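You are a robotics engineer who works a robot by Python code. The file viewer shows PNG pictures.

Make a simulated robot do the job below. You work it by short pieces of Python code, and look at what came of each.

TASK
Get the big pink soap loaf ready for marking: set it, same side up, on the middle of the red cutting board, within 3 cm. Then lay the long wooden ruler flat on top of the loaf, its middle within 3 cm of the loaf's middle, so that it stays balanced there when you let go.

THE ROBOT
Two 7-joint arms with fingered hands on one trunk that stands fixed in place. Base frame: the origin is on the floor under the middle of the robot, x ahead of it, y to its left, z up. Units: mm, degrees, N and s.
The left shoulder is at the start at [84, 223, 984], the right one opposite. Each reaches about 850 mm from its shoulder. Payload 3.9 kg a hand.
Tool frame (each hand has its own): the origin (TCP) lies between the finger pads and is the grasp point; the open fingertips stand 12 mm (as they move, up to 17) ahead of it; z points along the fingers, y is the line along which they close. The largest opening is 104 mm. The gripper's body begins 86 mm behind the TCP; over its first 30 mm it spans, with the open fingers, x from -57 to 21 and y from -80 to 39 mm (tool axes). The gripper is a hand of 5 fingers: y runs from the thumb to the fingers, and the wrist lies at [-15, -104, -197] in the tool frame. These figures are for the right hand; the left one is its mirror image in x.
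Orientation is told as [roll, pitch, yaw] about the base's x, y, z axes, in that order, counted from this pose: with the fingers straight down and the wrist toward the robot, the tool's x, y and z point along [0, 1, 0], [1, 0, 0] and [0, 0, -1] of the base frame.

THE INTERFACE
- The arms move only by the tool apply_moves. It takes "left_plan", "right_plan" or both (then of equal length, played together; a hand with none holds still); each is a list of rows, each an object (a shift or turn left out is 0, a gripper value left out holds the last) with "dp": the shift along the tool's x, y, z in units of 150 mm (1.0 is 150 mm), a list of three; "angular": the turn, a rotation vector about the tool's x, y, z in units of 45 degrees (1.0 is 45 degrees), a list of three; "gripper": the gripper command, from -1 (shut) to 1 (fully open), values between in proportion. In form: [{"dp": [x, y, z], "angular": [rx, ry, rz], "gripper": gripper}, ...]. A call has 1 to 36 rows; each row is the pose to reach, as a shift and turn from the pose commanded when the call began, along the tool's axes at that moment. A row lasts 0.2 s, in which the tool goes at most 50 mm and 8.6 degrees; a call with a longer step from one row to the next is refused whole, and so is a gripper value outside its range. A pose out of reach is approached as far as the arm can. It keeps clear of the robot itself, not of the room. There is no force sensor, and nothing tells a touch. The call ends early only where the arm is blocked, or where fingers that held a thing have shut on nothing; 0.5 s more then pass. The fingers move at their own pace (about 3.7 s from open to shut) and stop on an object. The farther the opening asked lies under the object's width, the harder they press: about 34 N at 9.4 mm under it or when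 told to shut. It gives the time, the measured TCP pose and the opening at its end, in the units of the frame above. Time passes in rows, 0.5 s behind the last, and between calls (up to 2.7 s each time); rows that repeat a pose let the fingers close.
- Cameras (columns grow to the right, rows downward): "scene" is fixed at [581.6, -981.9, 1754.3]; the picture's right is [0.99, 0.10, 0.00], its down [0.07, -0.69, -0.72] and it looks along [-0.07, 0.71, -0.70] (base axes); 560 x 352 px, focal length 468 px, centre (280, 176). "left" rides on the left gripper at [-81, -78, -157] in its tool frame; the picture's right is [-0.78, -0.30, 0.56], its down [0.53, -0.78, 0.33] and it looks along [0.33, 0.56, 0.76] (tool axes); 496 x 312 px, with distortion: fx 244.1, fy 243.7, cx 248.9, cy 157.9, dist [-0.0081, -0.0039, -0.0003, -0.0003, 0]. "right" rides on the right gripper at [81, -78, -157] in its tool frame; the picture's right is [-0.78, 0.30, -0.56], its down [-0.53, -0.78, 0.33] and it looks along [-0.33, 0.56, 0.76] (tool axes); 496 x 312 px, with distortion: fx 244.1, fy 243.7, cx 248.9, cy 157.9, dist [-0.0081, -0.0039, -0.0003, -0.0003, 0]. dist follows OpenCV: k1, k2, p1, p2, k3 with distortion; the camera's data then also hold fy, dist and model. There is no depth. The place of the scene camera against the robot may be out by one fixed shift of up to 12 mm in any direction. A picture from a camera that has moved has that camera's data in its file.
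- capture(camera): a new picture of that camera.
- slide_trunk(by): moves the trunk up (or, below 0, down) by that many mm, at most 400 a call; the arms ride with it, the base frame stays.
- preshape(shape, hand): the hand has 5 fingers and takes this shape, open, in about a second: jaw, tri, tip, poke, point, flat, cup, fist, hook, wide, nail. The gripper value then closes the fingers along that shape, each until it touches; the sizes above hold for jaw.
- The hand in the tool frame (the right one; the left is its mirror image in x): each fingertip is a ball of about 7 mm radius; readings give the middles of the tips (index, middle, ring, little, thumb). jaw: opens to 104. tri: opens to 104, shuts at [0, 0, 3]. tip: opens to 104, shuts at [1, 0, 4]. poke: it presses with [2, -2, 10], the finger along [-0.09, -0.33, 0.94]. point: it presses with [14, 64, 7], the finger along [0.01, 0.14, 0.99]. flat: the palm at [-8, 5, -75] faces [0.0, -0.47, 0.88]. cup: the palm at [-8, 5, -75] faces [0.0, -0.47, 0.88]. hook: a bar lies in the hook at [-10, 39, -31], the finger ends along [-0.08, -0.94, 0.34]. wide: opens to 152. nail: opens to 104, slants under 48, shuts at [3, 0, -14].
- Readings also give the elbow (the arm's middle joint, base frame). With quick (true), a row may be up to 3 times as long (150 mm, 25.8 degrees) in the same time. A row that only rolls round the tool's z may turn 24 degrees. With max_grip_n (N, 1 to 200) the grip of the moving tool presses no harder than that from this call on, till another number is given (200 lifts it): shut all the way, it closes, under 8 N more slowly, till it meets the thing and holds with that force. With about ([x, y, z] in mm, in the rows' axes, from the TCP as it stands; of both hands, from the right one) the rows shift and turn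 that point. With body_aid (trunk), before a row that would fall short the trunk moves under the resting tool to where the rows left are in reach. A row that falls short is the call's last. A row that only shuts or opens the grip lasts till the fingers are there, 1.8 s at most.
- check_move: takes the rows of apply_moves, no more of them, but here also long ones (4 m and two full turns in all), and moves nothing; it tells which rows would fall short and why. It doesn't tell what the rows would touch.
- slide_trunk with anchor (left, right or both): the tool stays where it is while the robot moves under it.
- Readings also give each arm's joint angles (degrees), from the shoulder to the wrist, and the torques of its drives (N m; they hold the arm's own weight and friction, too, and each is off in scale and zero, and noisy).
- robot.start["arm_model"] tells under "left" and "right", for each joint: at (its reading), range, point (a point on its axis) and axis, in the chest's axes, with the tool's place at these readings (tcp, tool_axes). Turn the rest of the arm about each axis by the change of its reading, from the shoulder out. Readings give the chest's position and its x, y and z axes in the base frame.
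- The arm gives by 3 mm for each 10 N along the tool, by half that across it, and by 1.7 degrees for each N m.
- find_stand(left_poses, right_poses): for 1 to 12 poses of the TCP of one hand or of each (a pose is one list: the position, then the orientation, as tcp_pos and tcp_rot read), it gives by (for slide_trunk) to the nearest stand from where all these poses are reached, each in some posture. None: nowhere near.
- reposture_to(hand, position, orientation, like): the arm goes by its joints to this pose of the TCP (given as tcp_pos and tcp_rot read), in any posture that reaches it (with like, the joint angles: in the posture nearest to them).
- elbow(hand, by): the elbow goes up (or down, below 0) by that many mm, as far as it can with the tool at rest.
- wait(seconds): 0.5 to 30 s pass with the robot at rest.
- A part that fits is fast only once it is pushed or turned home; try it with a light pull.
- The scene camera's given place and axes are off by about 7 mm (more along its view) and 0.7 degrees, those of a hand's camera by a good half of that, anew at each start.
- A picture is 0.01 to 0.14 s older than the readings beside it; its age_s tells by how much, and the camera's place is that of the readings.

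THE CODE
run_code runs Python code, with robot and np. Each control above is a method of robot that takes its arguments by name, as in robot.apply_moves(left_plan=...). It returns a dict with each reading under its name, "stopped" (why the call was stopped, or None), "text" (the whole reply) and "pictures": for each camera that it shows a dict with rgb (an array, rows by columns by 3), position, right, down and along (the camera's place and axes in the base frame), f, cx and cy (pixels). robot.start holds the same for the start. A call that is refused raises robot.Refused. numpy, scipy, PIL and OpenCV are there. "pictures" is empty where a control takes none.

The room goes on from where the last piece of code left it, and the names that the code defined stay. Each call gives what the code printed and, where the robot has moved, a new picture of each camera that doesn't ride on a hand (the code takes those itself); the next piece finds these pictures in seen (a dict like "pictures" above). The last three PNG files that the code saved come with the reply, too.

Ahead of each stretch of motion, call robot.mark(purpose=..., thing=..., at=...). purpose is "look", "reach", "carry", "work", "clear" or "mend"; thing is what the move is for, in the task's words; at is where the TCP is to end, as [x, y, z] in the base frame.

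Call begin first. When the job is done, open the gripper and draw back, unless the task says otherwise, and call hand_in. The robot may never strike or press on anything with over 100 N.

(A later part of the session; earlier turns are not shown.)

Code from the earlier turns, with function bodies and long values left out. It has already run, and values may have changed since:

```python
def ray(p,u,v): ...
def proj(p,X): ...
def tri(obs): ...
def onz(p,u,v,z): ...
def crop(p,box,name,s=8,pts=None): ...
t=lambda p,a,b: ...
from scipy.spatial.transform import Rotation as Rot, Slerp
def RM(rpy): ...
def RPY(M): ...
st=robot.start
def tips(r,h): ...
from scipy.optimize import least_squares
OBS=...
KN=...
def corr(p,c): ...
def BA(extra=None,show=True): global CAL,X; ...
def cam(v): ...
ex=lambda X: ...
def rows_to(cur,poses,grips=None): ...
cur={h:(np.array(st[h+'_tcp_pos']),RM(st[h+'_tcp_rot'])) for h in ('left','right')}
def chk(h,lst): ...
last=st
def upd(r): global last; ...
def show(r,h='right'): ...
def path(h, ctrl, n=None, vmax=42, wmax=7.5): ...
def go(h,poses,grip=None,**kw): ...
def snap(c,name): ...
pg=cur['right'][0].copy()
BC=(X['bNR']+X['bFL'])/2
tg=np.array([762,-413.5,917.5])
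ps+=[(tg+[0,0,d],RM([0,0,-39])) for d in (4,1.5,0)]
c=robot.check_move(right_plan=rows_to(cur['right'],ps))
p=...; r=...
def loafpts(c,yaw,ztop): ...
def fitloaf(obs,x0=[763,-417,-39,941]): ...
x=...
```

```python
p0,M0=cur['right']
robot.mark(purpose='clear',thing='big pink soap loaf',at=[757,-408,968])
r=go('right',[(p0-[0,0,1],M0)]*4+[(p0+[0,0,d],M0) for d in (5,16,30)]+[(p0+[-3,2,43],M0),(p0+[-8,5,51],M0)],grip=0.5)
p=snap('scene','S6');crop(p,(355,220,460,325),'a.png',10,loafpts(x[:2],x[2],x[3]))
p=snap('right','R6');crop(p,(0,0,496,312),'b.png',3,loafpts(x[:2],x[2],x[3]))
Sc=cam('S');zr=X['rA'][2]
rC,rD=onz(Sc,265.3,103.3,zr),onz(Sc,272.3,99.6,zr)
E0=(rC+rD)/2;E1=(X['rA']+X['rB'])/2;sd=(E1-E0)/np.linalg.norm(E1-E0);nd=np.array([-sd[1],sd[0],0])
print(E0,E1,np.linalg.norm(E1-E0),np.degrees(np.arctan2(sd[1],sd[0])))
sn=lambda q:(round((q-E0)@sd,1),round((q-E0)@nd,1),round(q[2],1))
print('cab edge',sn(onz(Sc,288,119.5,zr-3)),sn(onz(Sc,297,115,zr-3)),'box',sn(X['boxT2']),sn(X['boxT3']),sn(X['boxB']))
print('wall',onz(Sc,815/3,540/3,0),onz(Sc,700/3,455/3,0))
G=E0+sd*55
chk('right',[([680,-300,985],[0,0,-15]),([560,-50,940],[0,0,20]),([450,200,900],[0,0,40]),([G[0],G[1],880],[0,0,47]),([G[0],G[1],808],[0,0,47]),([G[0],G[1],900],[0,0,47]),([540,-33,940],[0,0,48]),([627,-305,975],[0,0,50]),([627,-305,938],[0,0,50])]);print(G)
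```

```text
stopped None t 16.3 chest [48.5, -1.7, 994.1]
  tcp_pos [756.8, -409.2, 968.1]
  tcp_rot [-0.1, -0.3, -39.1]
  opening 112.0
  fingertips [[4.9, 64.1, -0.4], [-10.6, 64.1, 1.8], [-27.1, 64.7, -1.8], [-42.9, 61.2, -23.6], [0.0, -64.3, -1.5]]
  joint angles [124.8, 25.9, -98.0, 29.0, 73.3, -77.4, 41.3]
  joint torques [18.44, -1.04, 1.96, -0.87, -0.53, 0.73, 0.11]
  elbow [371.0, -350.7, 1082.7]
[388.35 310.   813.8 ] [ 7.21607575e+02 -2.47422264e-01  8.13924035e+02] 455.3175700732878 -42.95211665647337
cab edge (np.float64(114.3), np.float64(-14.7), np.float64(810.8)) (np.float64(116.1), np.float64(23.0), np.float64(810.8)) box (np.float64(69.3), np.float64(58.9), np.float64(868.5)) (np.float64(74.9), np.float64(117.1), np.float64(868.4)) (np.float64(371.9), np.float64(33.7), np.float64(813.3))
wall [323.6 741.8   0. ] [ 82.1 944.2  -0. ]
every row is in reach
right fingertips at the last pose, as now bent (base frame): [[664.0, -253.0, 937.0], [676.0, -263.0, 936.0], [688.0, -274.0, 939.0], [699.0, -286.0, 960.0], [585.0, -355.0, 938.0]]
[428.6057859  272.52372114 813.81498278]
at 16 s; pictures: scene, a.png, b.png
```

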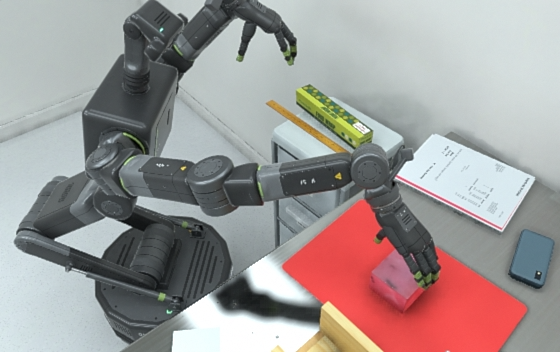

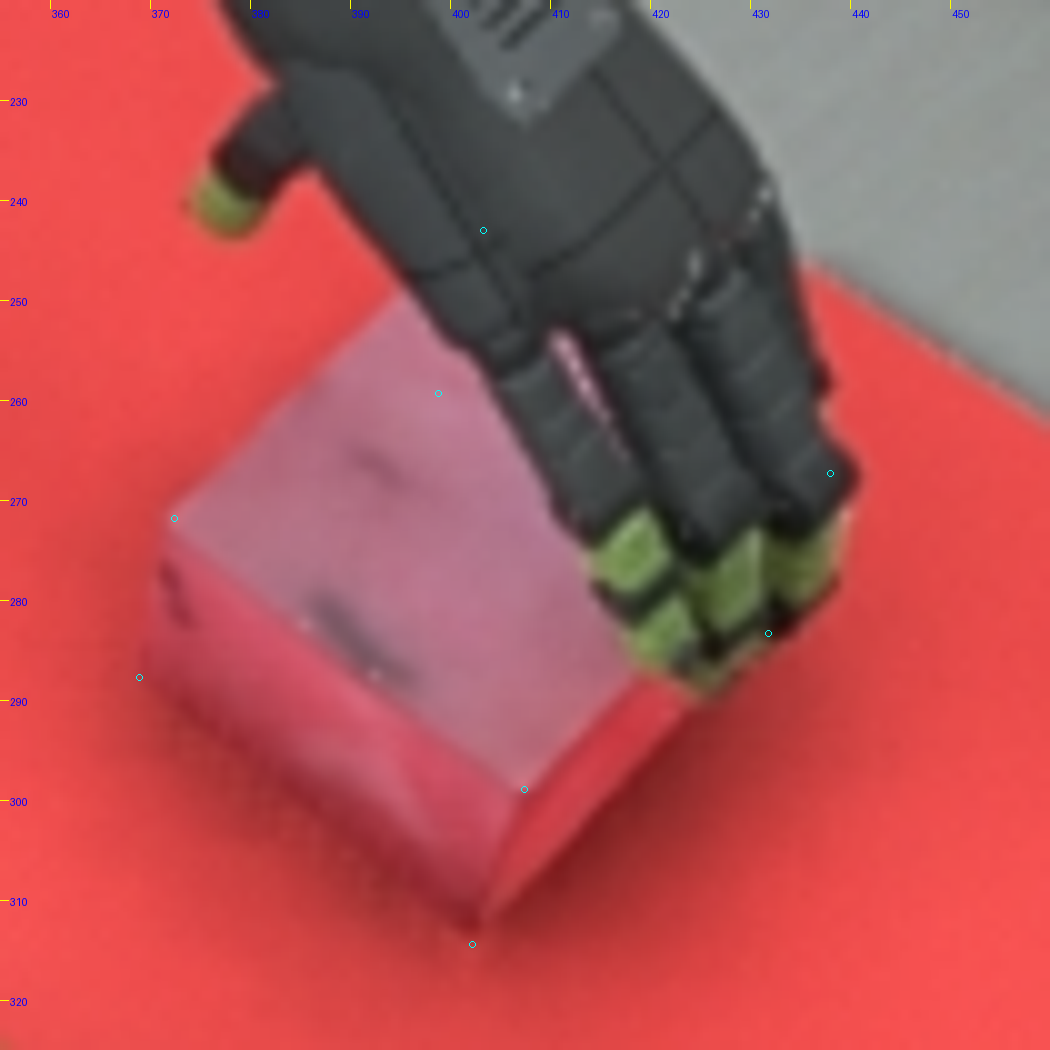

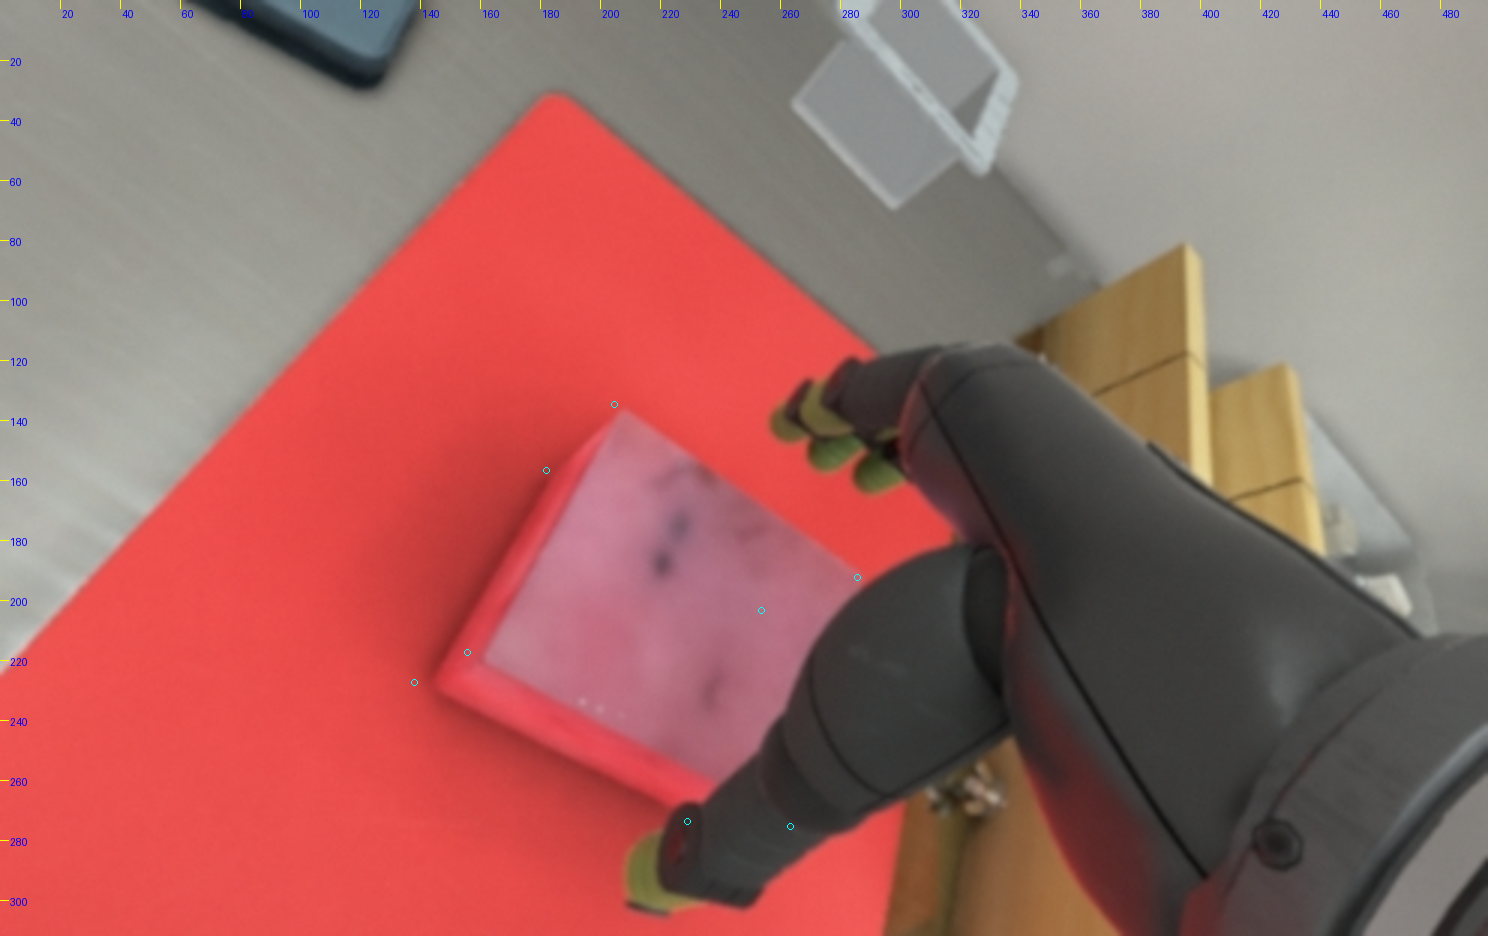

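```python
AM=st['arm_model']
def fk(h,q,r=None):
    r=r or last
    m=AM[h];Tm=np.eye(4);pts=[]
    for i in range(7):
        a=np.array(m['axis'][i]);a=a/np.linalg.norm(a);pt=np.array(m['point'][i])
        pts.append(Tm[:3,:3]@pt+Tm[:3,3])
        Rr=Rot.from_rotvec(a*np.radians(q[i]-m['at'][i])).as_matrix();Ti=np.eye(4);Ti[:3,:3]=Rr;Ti[:3,3]=pt-Rr@pt;Tm=Tm@Ti
    C=np.array(r['chest axes']).T;c=np.array(r['chest position'])
    return C@(Tm[:3,:3]@m['tcp']+Tm[:3,3])+c,C@Tm[:3,:3]@np.array(m['tool_axes']).T,np.array(pts)@C.T+c
def ik(h,p,M,q0):
    rg=np.array(AM[h]['range']);q0=np.clip(q0,rg[:,0]+.01,rg[:,1]-.01)
    def f(q):
        a,B,_=fk(h,q);return np.r_[a-p,np.degrees(Rot.from_matrix(B.T@M).as_rotvec())*4,(q-q0)*.03]
    s=least_squares(f,q0,bounds=(rg[:,0],rg[:,1]));return s.x,np.linalg.norm(s.fun[:6])
a,B,pts=fk('right',last['right_joint angles']);print(a.round(),(B.T@(pts[5]-a)).round(),(B.T@(pts[6]-a)).round())
def sim(h,ps,q=None):
    q=np.array(last[h+'_joint angles']) if q is None else q;out=[]
    for p,M in ps:
        q,e=ik(h,p,M,q);pts=fk(h,q)[2];out.append((q,e,pts))
    return out
ps=path('right',[([670,-330,985],[0,0,-25]),([520,-50,930],[0,0,20]),([G[0],G[1],950],[0,0,47]),([G[0],G[1],885],[0,0,47])],vmax=46,wmax=8)
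tl=tips(last,'left')
for (p,M),(q,e,pts) in zip(ps,sim('right',ps)):
    print(p.round(),q.round(),round(e,1),'elb',pts[3].round(),'wr',pts[5].round(),'d',min(np.linalg.norm(tl-(pts[5]*u+pts[3]*(1-u)),axis=1).min() for u in np.linspace(0,1,8)).round())
print(robot.check_move(right_plan=rows_to(cur['right'],ps))['text'])
```

```text
[ 755. -408.  971.] [ -15. -104. -197.] [ -15.  -71. -153.]
[ 754. -407.  969.] [125.  27. -98.  31.  73. -77.  42.] 0.0 elb [ 371. -352. 1082.] wr [ 662. -352. 1165.] d 319.0
[ 746. -398.  970.] [126.  30. -98.  38.  73. -78.  45.] 0.0 elb [ 362. -369. 1084.] wr [ 653. -346. 1166.] d 322.0
[ 733. -384.  971.] [127.  34. -98.  48.  73. -80.  48.] 0.0 elb [ 351. -388. 1086.] wr [ 638. -336. 1168.] d 319.0
[ 716. -362.  971.] [128.  37. -98.  58.  73. -81.  50.] 0.0 elb [ 339. -405. 1087.] wr [ 618. -320. 1168.] d 306.0
[ 695. -333.  970.] [129.  40. -97.  67.  74. -82.  53.] 0.0 elb [ 328. -419. 1087.] wr [ 595. -300. 1167.] d 280.0
[ 672. -297.  968.] [129.  42. -96.  77.  75. -82.  55.] 0.0 elb [ 320. -428. 1088.] wr [ 569. -273. 1165.] d 246.0
[ 650. -258.  966.] [130.  43. -95.  85.  76. -83.  57.] 0.0 elb [ 317. -431. 1089.] wr [ 545. -245. 1163.] d 213.0
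[ 628. -219.  962.] [130.  42. -94.  91.  77. -82.  58.] 0.0 elb [ 318. -429. 1090.] wr [ 522. -216. 1160.] d 180.0
[ 607. -179.  959.] [130.  41. -93.  96.  78. -82.  60.] 0.0 elb [ 323. -422. 1093.] wr [ 502. -186. 1156.] d 149.0
[ 588. -139.  956.] [130.  38. -92. 100.  79. -81.  61.] 0.0 elb [ 330. -411. 1096.] wr [ 483. -156. 1153.] d 119.0
[569. -98. 953.] [130.  35. -91. 102.  80. -80.  62.] 0.0 elb [ 340. -395. 1100.] wr [ 466. -124. 1150.] d 94.0
[550. -57. 950.] [130.  31. -90. 104.  80. -79.  64.] 0.0 elb [ 351. -375. 1104.] wr [ 451.  -92. 1147.] d 75.0
[533. -15. 946.] [129.  26. -89. 104.  81. -78.  64.] 0.0 elb [ 362. -351. 1107.] wr [ 437.  -60. 1143.] d 69.0
[516.  26. 943.] [129.  21. -89. 104.  81. -77.  65.] 0.0 elb [ 372. -323. 1110.] wr [ 424.  -26. 1140.] d 62.0
[499.  68. 939.] [129.  16. -88. 102.  81. -76.  64.] 0.0 elb [ 380. -292. 1112.] wr [ 412.    8. 1136.] d 56.0
[483. 110. 935.] [128.  10. -88.  99.  81. -74.  64.] 0.0 elb [ 386. -259. 1112.] wr [ 401.   43. 1132.] d 58.0
[468. 152. 930.] [128.   4. -87.  96.  80. -73.  62.] 0.0 elb [ 389. -223. 1110.] wr [ 391.   79. 1127.] d 64.0
[454. 192. 924.] [127.  -3. -87.  91.  80. -71.  60.] 0.0 elb [ 389. -188. 1106.] wr [ 383.  114. 1121.] d 67.0
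[443. 225. 917.] [126.  -8. -87.  87.  80. -70.  58.] 0.0 elb [ 386. -159. 1101.] wr [ 377.  143. 1114.] d 73.0
[435. 250. 909.] [125. -12. -87.  83.  80. -68.  56.] 0.0 elb [ 383. -137. 1094.] wr [ 372.  166. 1106.] d 84.0
[430. 266. 899.] [125. -14. -88.  81.  79. -67.  55.] 0.0 elb [ 381. -123. 1088.] wr [ 369.  180. 1096.] d 89.0
[429. 272. 889.] [124. -15. -89.  80.  78. -66.  55.] 0.0 elb [ 380. -117. 1083.] wr [ 368.  185. 1086.] d 95.0
[429. 273. 885.] [123. -15. -89.  81.  78. -66.  56.] 0.0 elb [ 381. -117. 1081.] wr [ 368.  186. 1082.] d 98.0
every row is in reach
right fingertips at the last pose, as now bent (base frame): [[469.0, 323.0, 884.0], [481.0, 312.0, 883.0], [493.0, 301.0, 886.0], [502.0, 288.0, 907.0], [385.0, 225.0, 885.0]]
at 16 s; pictures: scene
```

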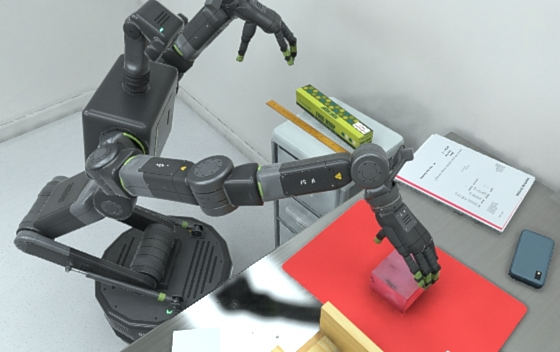

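```python
G=E0+sd*60
ps=path('right',[([670,-330,985],[0,0,-25]),([520,-50,930],[0,0,20]),([G[0]-5,G[1]-5,950],[0,0,47]),([G[0],G[1],880],[0,0,47])],vmax=46,wmax=8)
pl=path('left',[([515,-30,1292],[0,-30,0])],n=10)
pl+=[pl[-1]]*(len(ps)-len(pl))
print(sim('left',pl[:10])[-1][:2])
plan=dict(right_plan=rows_to(cur['right'],ps,[None]*3+[-0.28]*(len(ps)-3)),left_plan=rows_to(cur['left'],pl))
c=robot.check_move(**plan);print(c['text'])
if 'every row is in reach' in c['text']:
    robot.mark(purpose='reach',thing='long wooden ruler',at=[float(G[0]),float(G[1]),810])
    r=upd(robot.apply_moves(**plan));show(r);show(r,'left')
    RP=np.array([rC,rD,X['rA'],X['rB'],X['boxT2'],X['boxT3'],X['boxB']])
    p=snap('right','R7');crop(p,(0,0,496,312),'a.png',3,np.vstack([RP,tips(r,'right')]))
    p=snap('scene','S7');crop(p,(200,20,420,200),'b.png',6,np.vstack([RP,tips(r,'right')]))
    p=snap('left','L7');crop(p,(0,0,496,312),'c.png',3,np.vstack([RP,loafpts(x[:2],x[2],x[3])]))
```

```text
(array([155.25136682,   4.9454304 , -72.09402994,  68.165946  ,
        67.97729309, -98.19192106,  58.89958374]), np.float64(0.000167176615158729))
every row is in reach
left fingertips at the last pose, as now bent (base frame): [[566.0, -34.0, 1320.0], [567.0, -17.0, 1319.0], [566.0, 0.0, 1323.0], [553.0, 15.0, 1338.0], [464.0, -28.0, 1262.0]]
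right fingertips at the last pose, as now bent (base frame): [[473.0, 319.0, 879.0], [485.0, 309.0, 878.0], [496.0, 298.0, 881.0], [506.0, 284.0, 902.0], [388.0, 222.0, 880.0]]
stopped None t 22.0 chest [47.5, 1.0, 994.0]
  tcp_pos [432.1, 266.1, 877.4]
  tcp_rot [-0.3, 0.2, 47.0]
  opening 54.9
  fingertips [[6.3, 33.7, 4.1], [-11.1, 33.9, 4.9], [-26.7, 34.9, 0.1], [-42.2, 36.4, -12.1], [-0.1, -35.1, 2.7]]
  joint angles [123.5, -14.4, -90.3, 81.6, 78.3, -64.8, 55.9]
  joint torques [13.27, 4.2, 5.39, -2.78, -0.57, 0.57, 0.09]
  elbow [381.1, -125.3, 1084.4]
stopped None t 22.0 chest [47.5, 1.0, 994.0]
  tcp_pos [514.2, -27.2, 1290.7]
  tcp_rot [-0.1, -30.2, 0.1]
  opening 103.7
  fingertips [[-6.6, 58.4, 3.3], [11.3, 59.8, 4.0], [28.5, 60.0, 0.2], [43.1, 57.1, -18.6], [0.2, -58.8, 1.6]]
  joint angles [158.2, 6.3, -77.1, 69.1, 72.7, -95.1, 60.5]
  joint torques [16.45, 2.11, 3.93, -4.09, -1.42, 0.5, 0.06]
  elbow [278.1, 239.1, 1247.9]
at 22 s; pictures: scene, a.png, b.png, c.png
```

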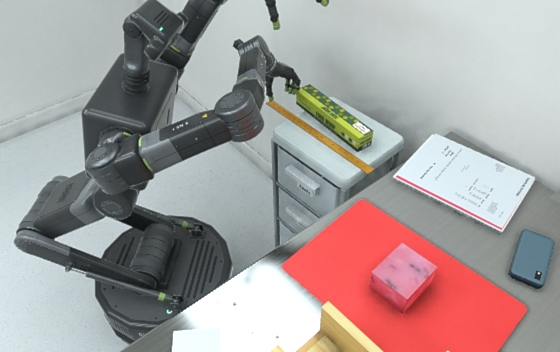

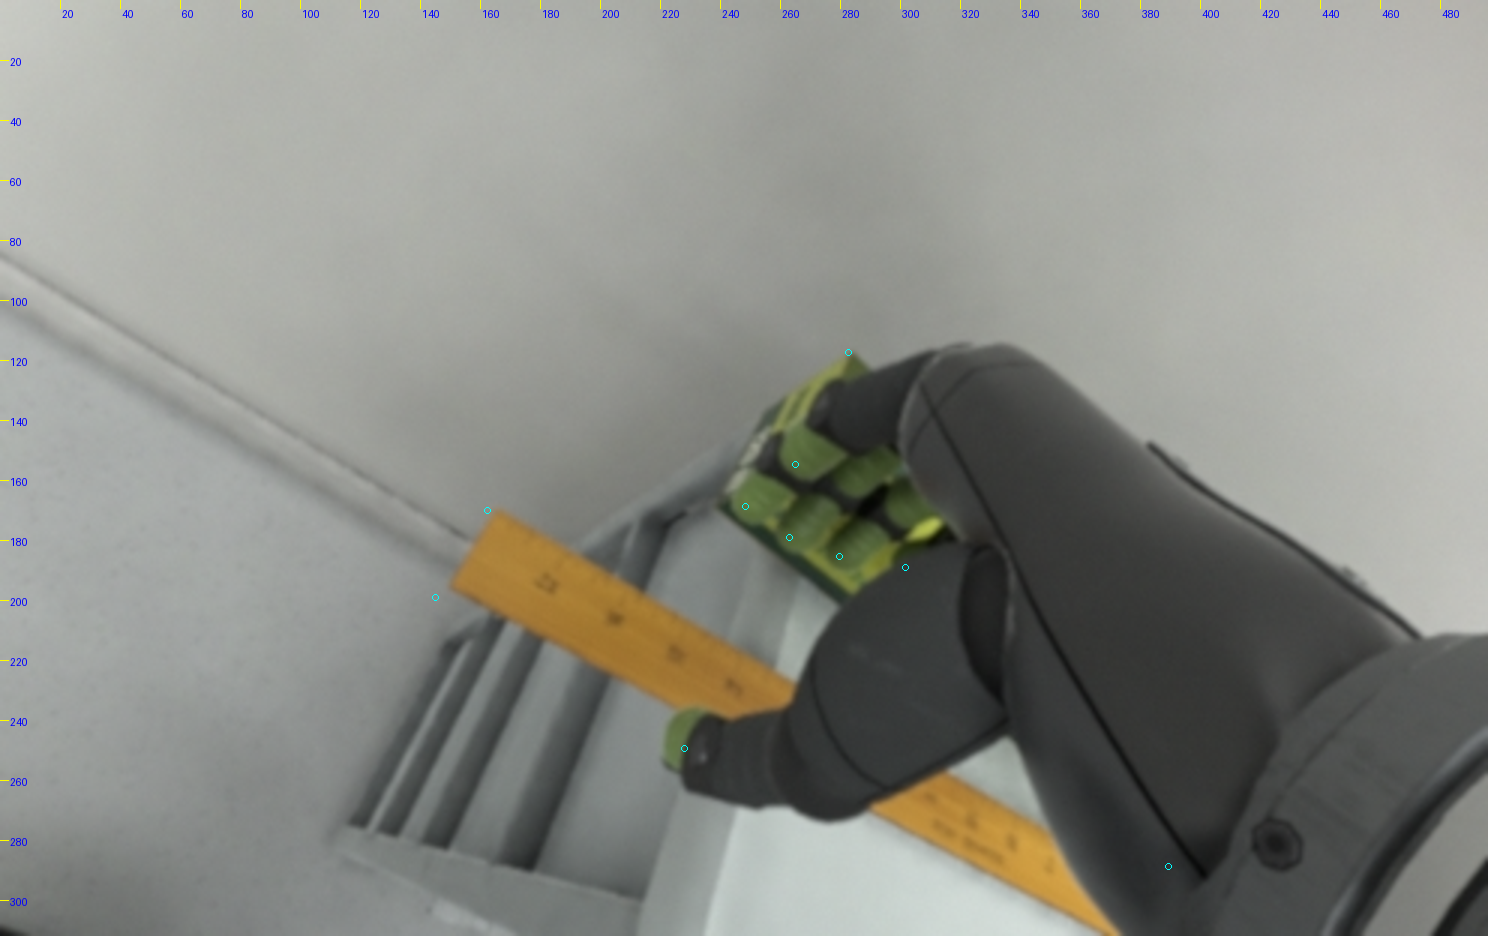

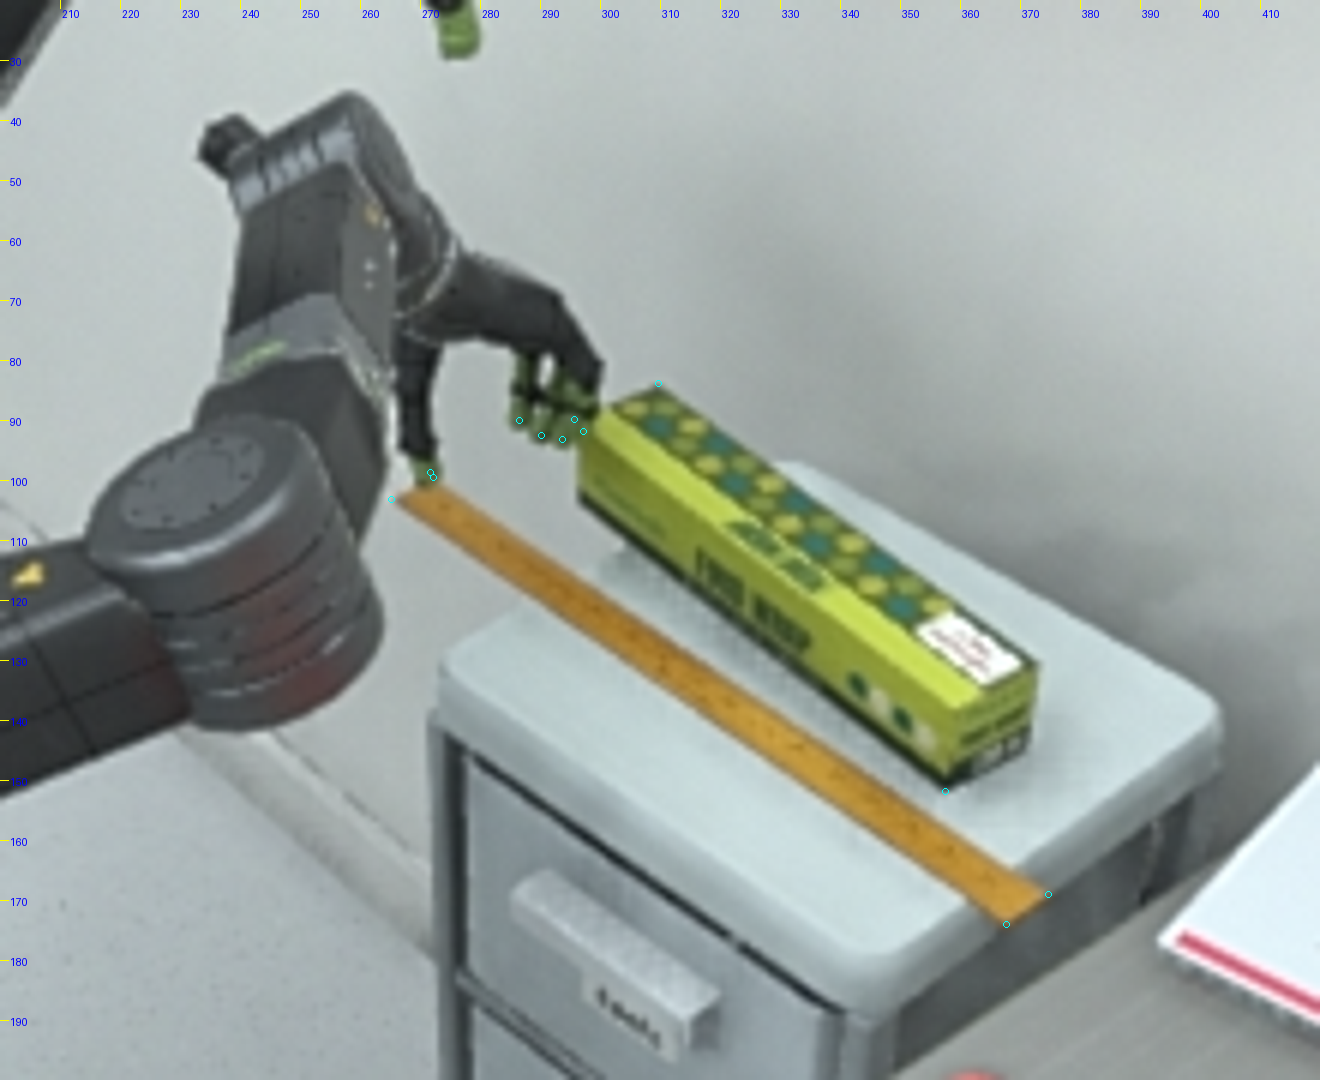

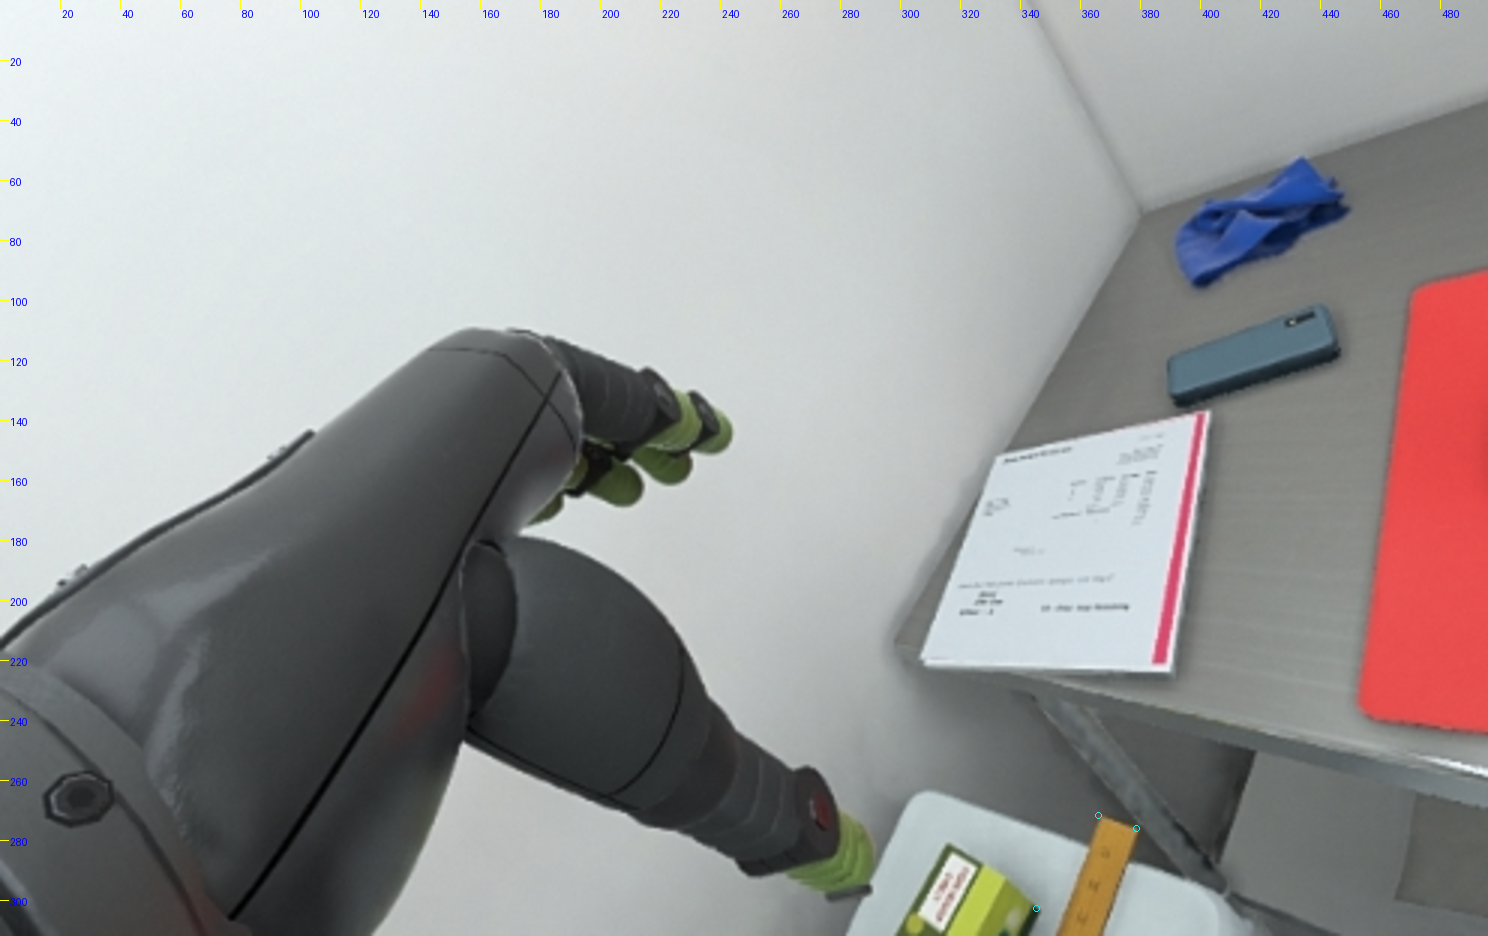

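```python
p=cam('R7')
print(tri([(Sc,265.5,103.3),(p,150,195.3)]),tri([(Sc,272.3,99.6),(p,165.3,168.7)]),tri([(Sc,296,103.5),(p,239,168.5)]),tri([(Sc,309.8,84),(p,283.5,117)]))
for z in (810,814,818):
    print(z,[tuple(map(float,sn(onz(p,*uv,z))[:2])) for uv in [(150,195.3),(223,237),(291,269),(372,311.5),(165.3,168.7),(265,227.5),(316,257.5),(349,276.5),(239,168.5),(259,220),(243,275),(246,208)]])
print(sn(cur['right'][0]))
crop(p,(140,110,330,290),'a.png',7,tips(last,'right'));crop(cam('S7'),(255,55,320,125),'b.png',16)
crop(cam('S7'),(355,230,450,325),'c.png',10,loafpts(x[:2],x[2],x[3]))
```

```text
(array([380.3, 299.8, 814. ]), [np.float64(2.1), np.float64(2.1)]) (array([400. , 321.5, 814.8]), [np.float64(1.4), np.float64(1.4)]) (array([481.9, 307.2, 814.9]), [np.float64(1.7), np.float64(1.7)]) (array([523.2, 344.4, 868.8]), [np.float64(0.5), np.float64(0.5)])
810 [(2.4, -9.7), (84.6, -12.1), (179.3, -8.2), (334.5, -7.8), (1.7, 19.9), (129.9, 19.6), (215.5, 19.4), (281.4, 19.7), (73.0, 66.8), (119.3, 23.8), (120.0, -36.2), (98.7, 28.2)]
814 [(2.0, -10.9), (82.8, -13.3), (175.7, -9.5), (328.3, -9.0), (1.2, 18.1), (127.3, 17.8), (211.4, 17.7), (276.1, 17.9), (71.4, 64.3), (116.9, 22.0), (117.4, -37.0), (96.6, 26.4)]
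818 [(1.6, -12.2), (80.9, -14.5), (172.3, -10.8), (322.0, -10.2), (0.9, 16.4), (124.6, 16.1), (207.3, 15.9), (270.8, 16.3), (69.7, 61.6), (114.5, 20.1), (115.0, -37.8), (94.4, 24.4)]
(np.float64(62.0), np.float64(-2.3), np.float64(877.4))
at 22 s; pictures: a.png, b.png, c.png
```

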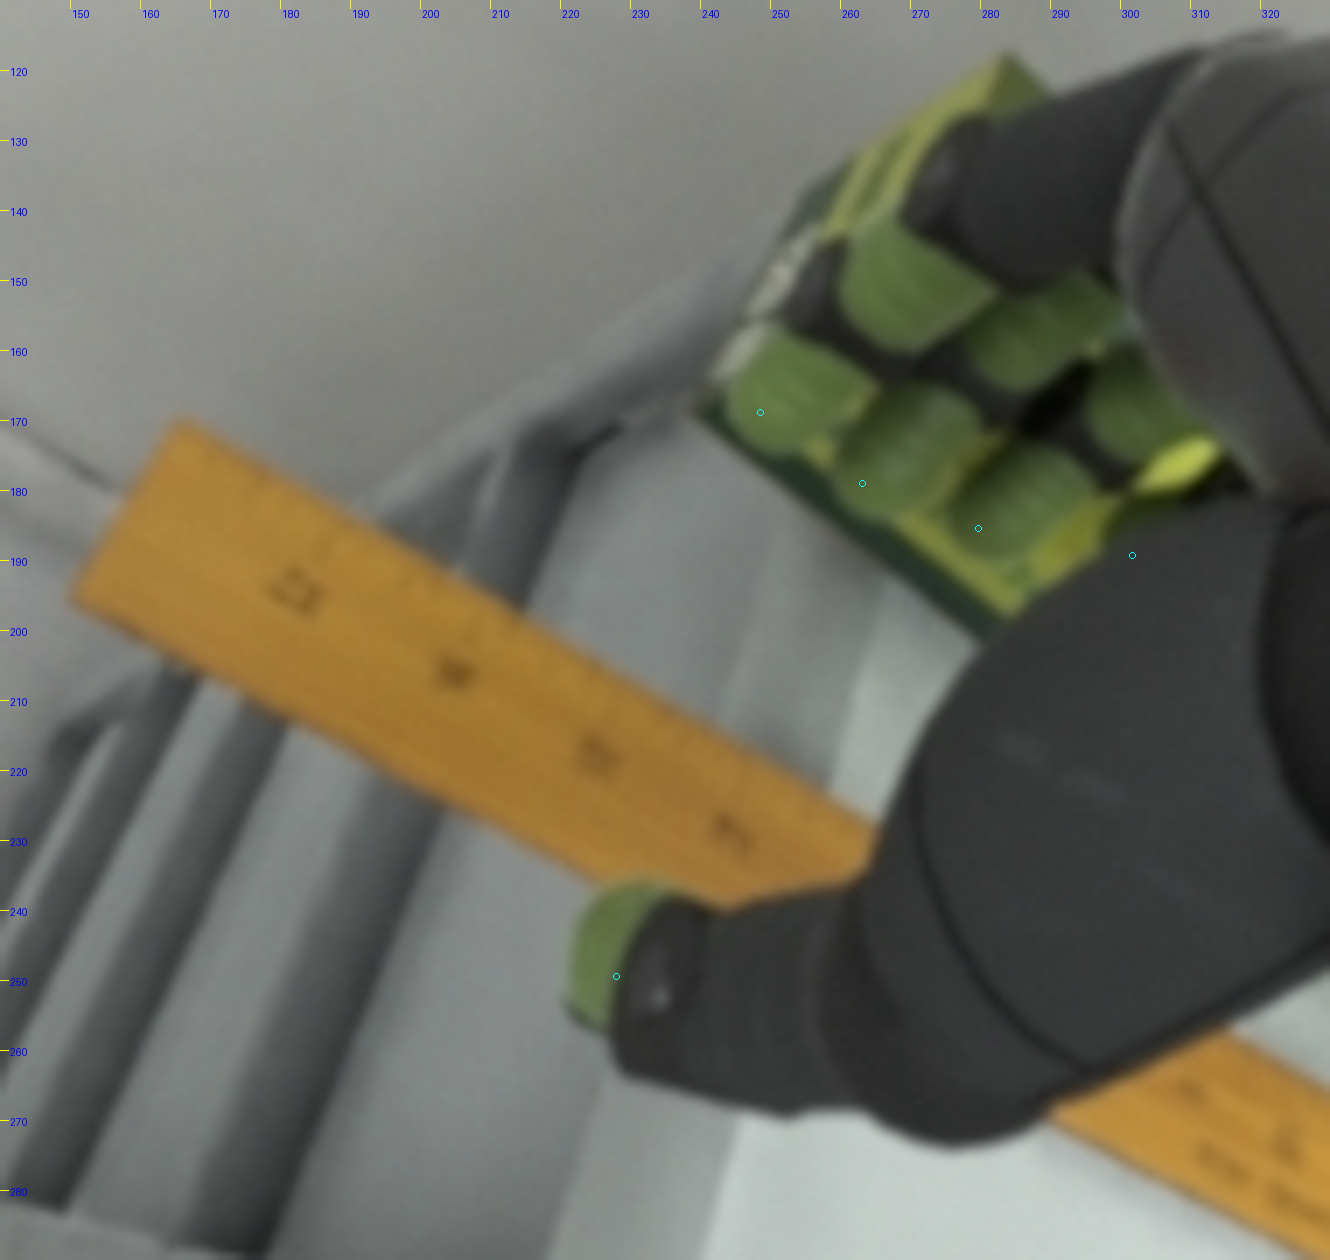

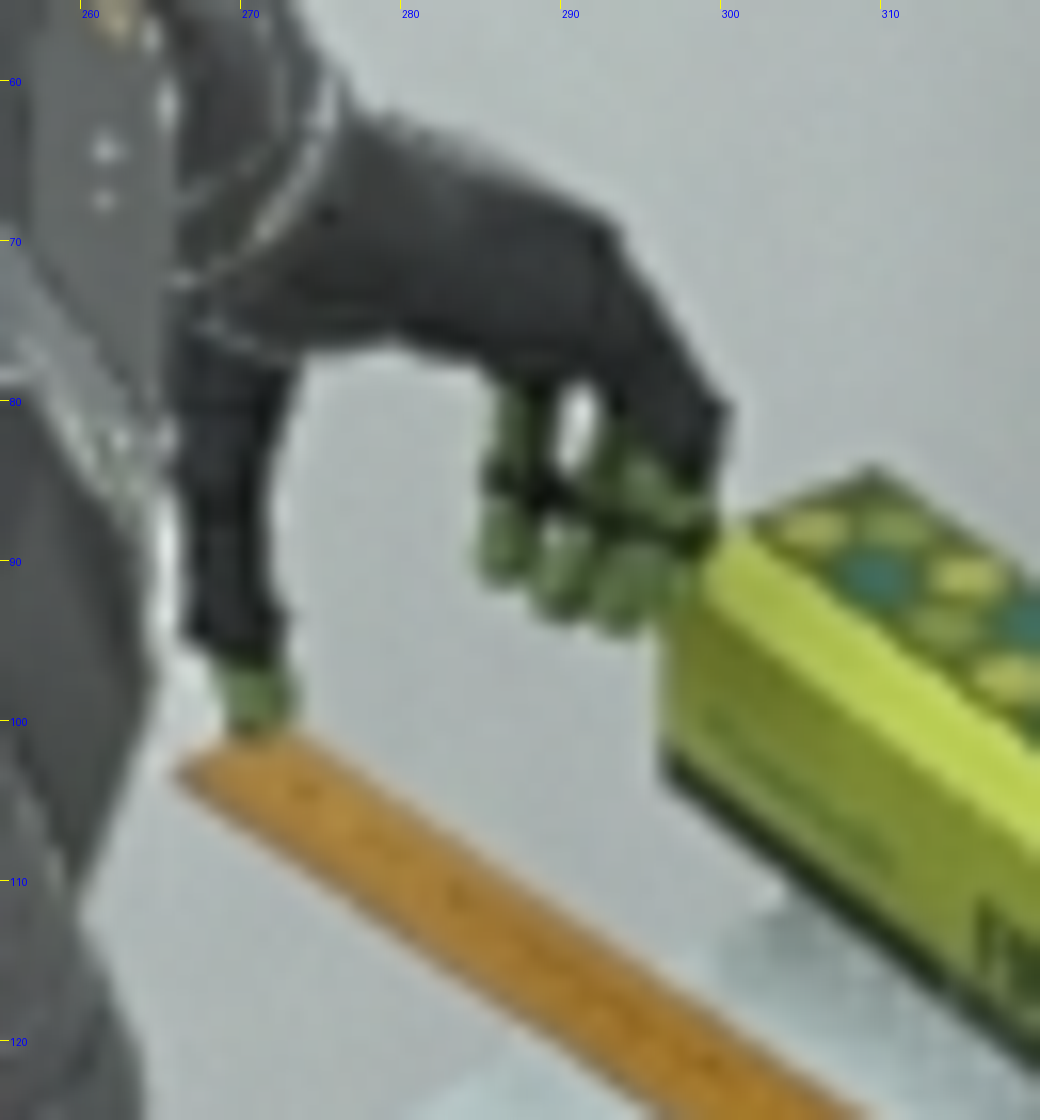

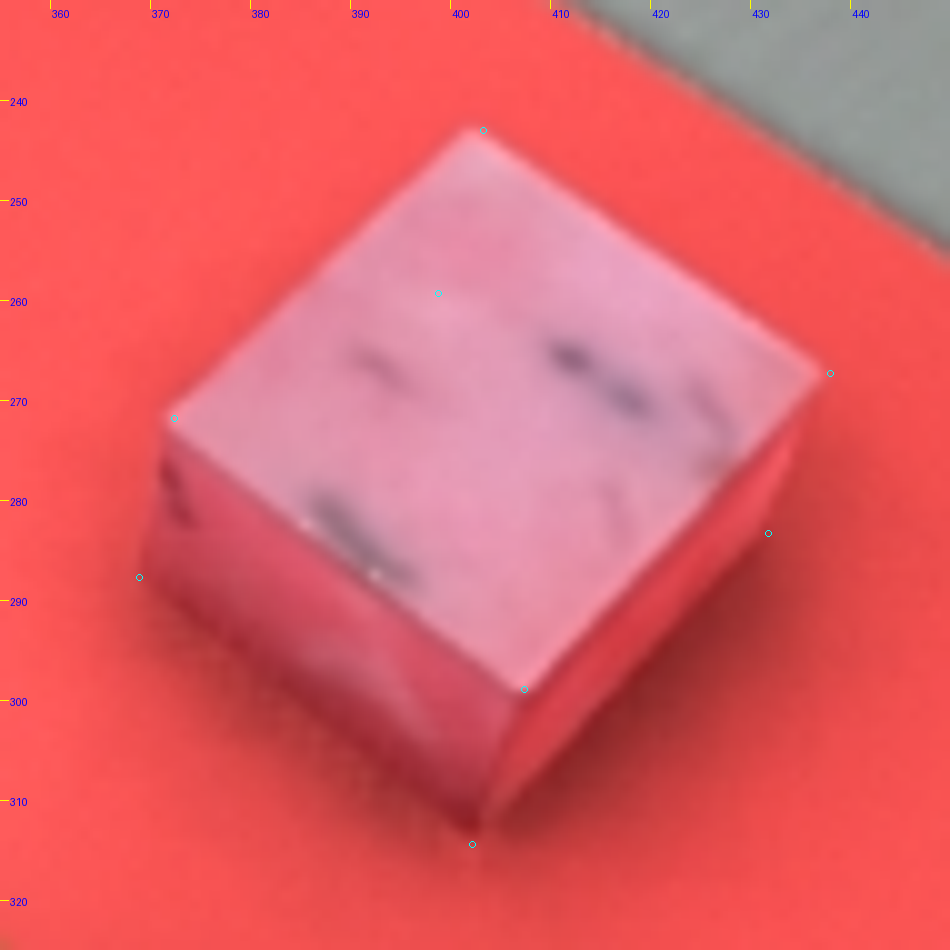

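```python
G=E0+sd*65+nd*2.5;G[2]=812
r=go('right',path('right',[(G+[0,0,35],[0,0,47.2]),(G,[0,0,47.2])],vmax=18),grip=-0.38)
print(sn(cur['right'][0]))
p=snap('right','R8');crop(p,(0,0,496,312),'a.png',3,np.vstack([RP,tips(r,'right')]));crop(p,(140,110,330,290),'c.png',7,tips(last,'right'))
p=snap('scene','S8');crop(p,(250,70,330,150),'b.png',14,np.vstack([RP,tips(r,'right')]))
```

```text
stopped None t 23.7 chest [49.3, 1.8, 993.0]
  tcp_pos [437.9, 270.4, 814.6]
  tcp_rot [0.2, 0.0, 47.0]
  opening 46.7
  fingertips [[5.8, 29.5, 4.6], [-11.1, 30.2, 5.0], [-27.2, 30.4, -0.1], [-41.3, 33.1, -11.9], [0.5, -30.9, 3.5]]
  joint angles [112.9, -14.7, -91.8, 83.0, 66.9, -64.9, 58.2]
  joint torques [13.96, 1.97, 5.68, -1.62, -0.47, 0.64, 0.05]
  elbow [393.7, -119.8, 1024.1]
(np.float64(63.2), np.float64(4.8), np.float64(814.6))
at 24 s; pictures: scene, a.png, c.png, b.png
```

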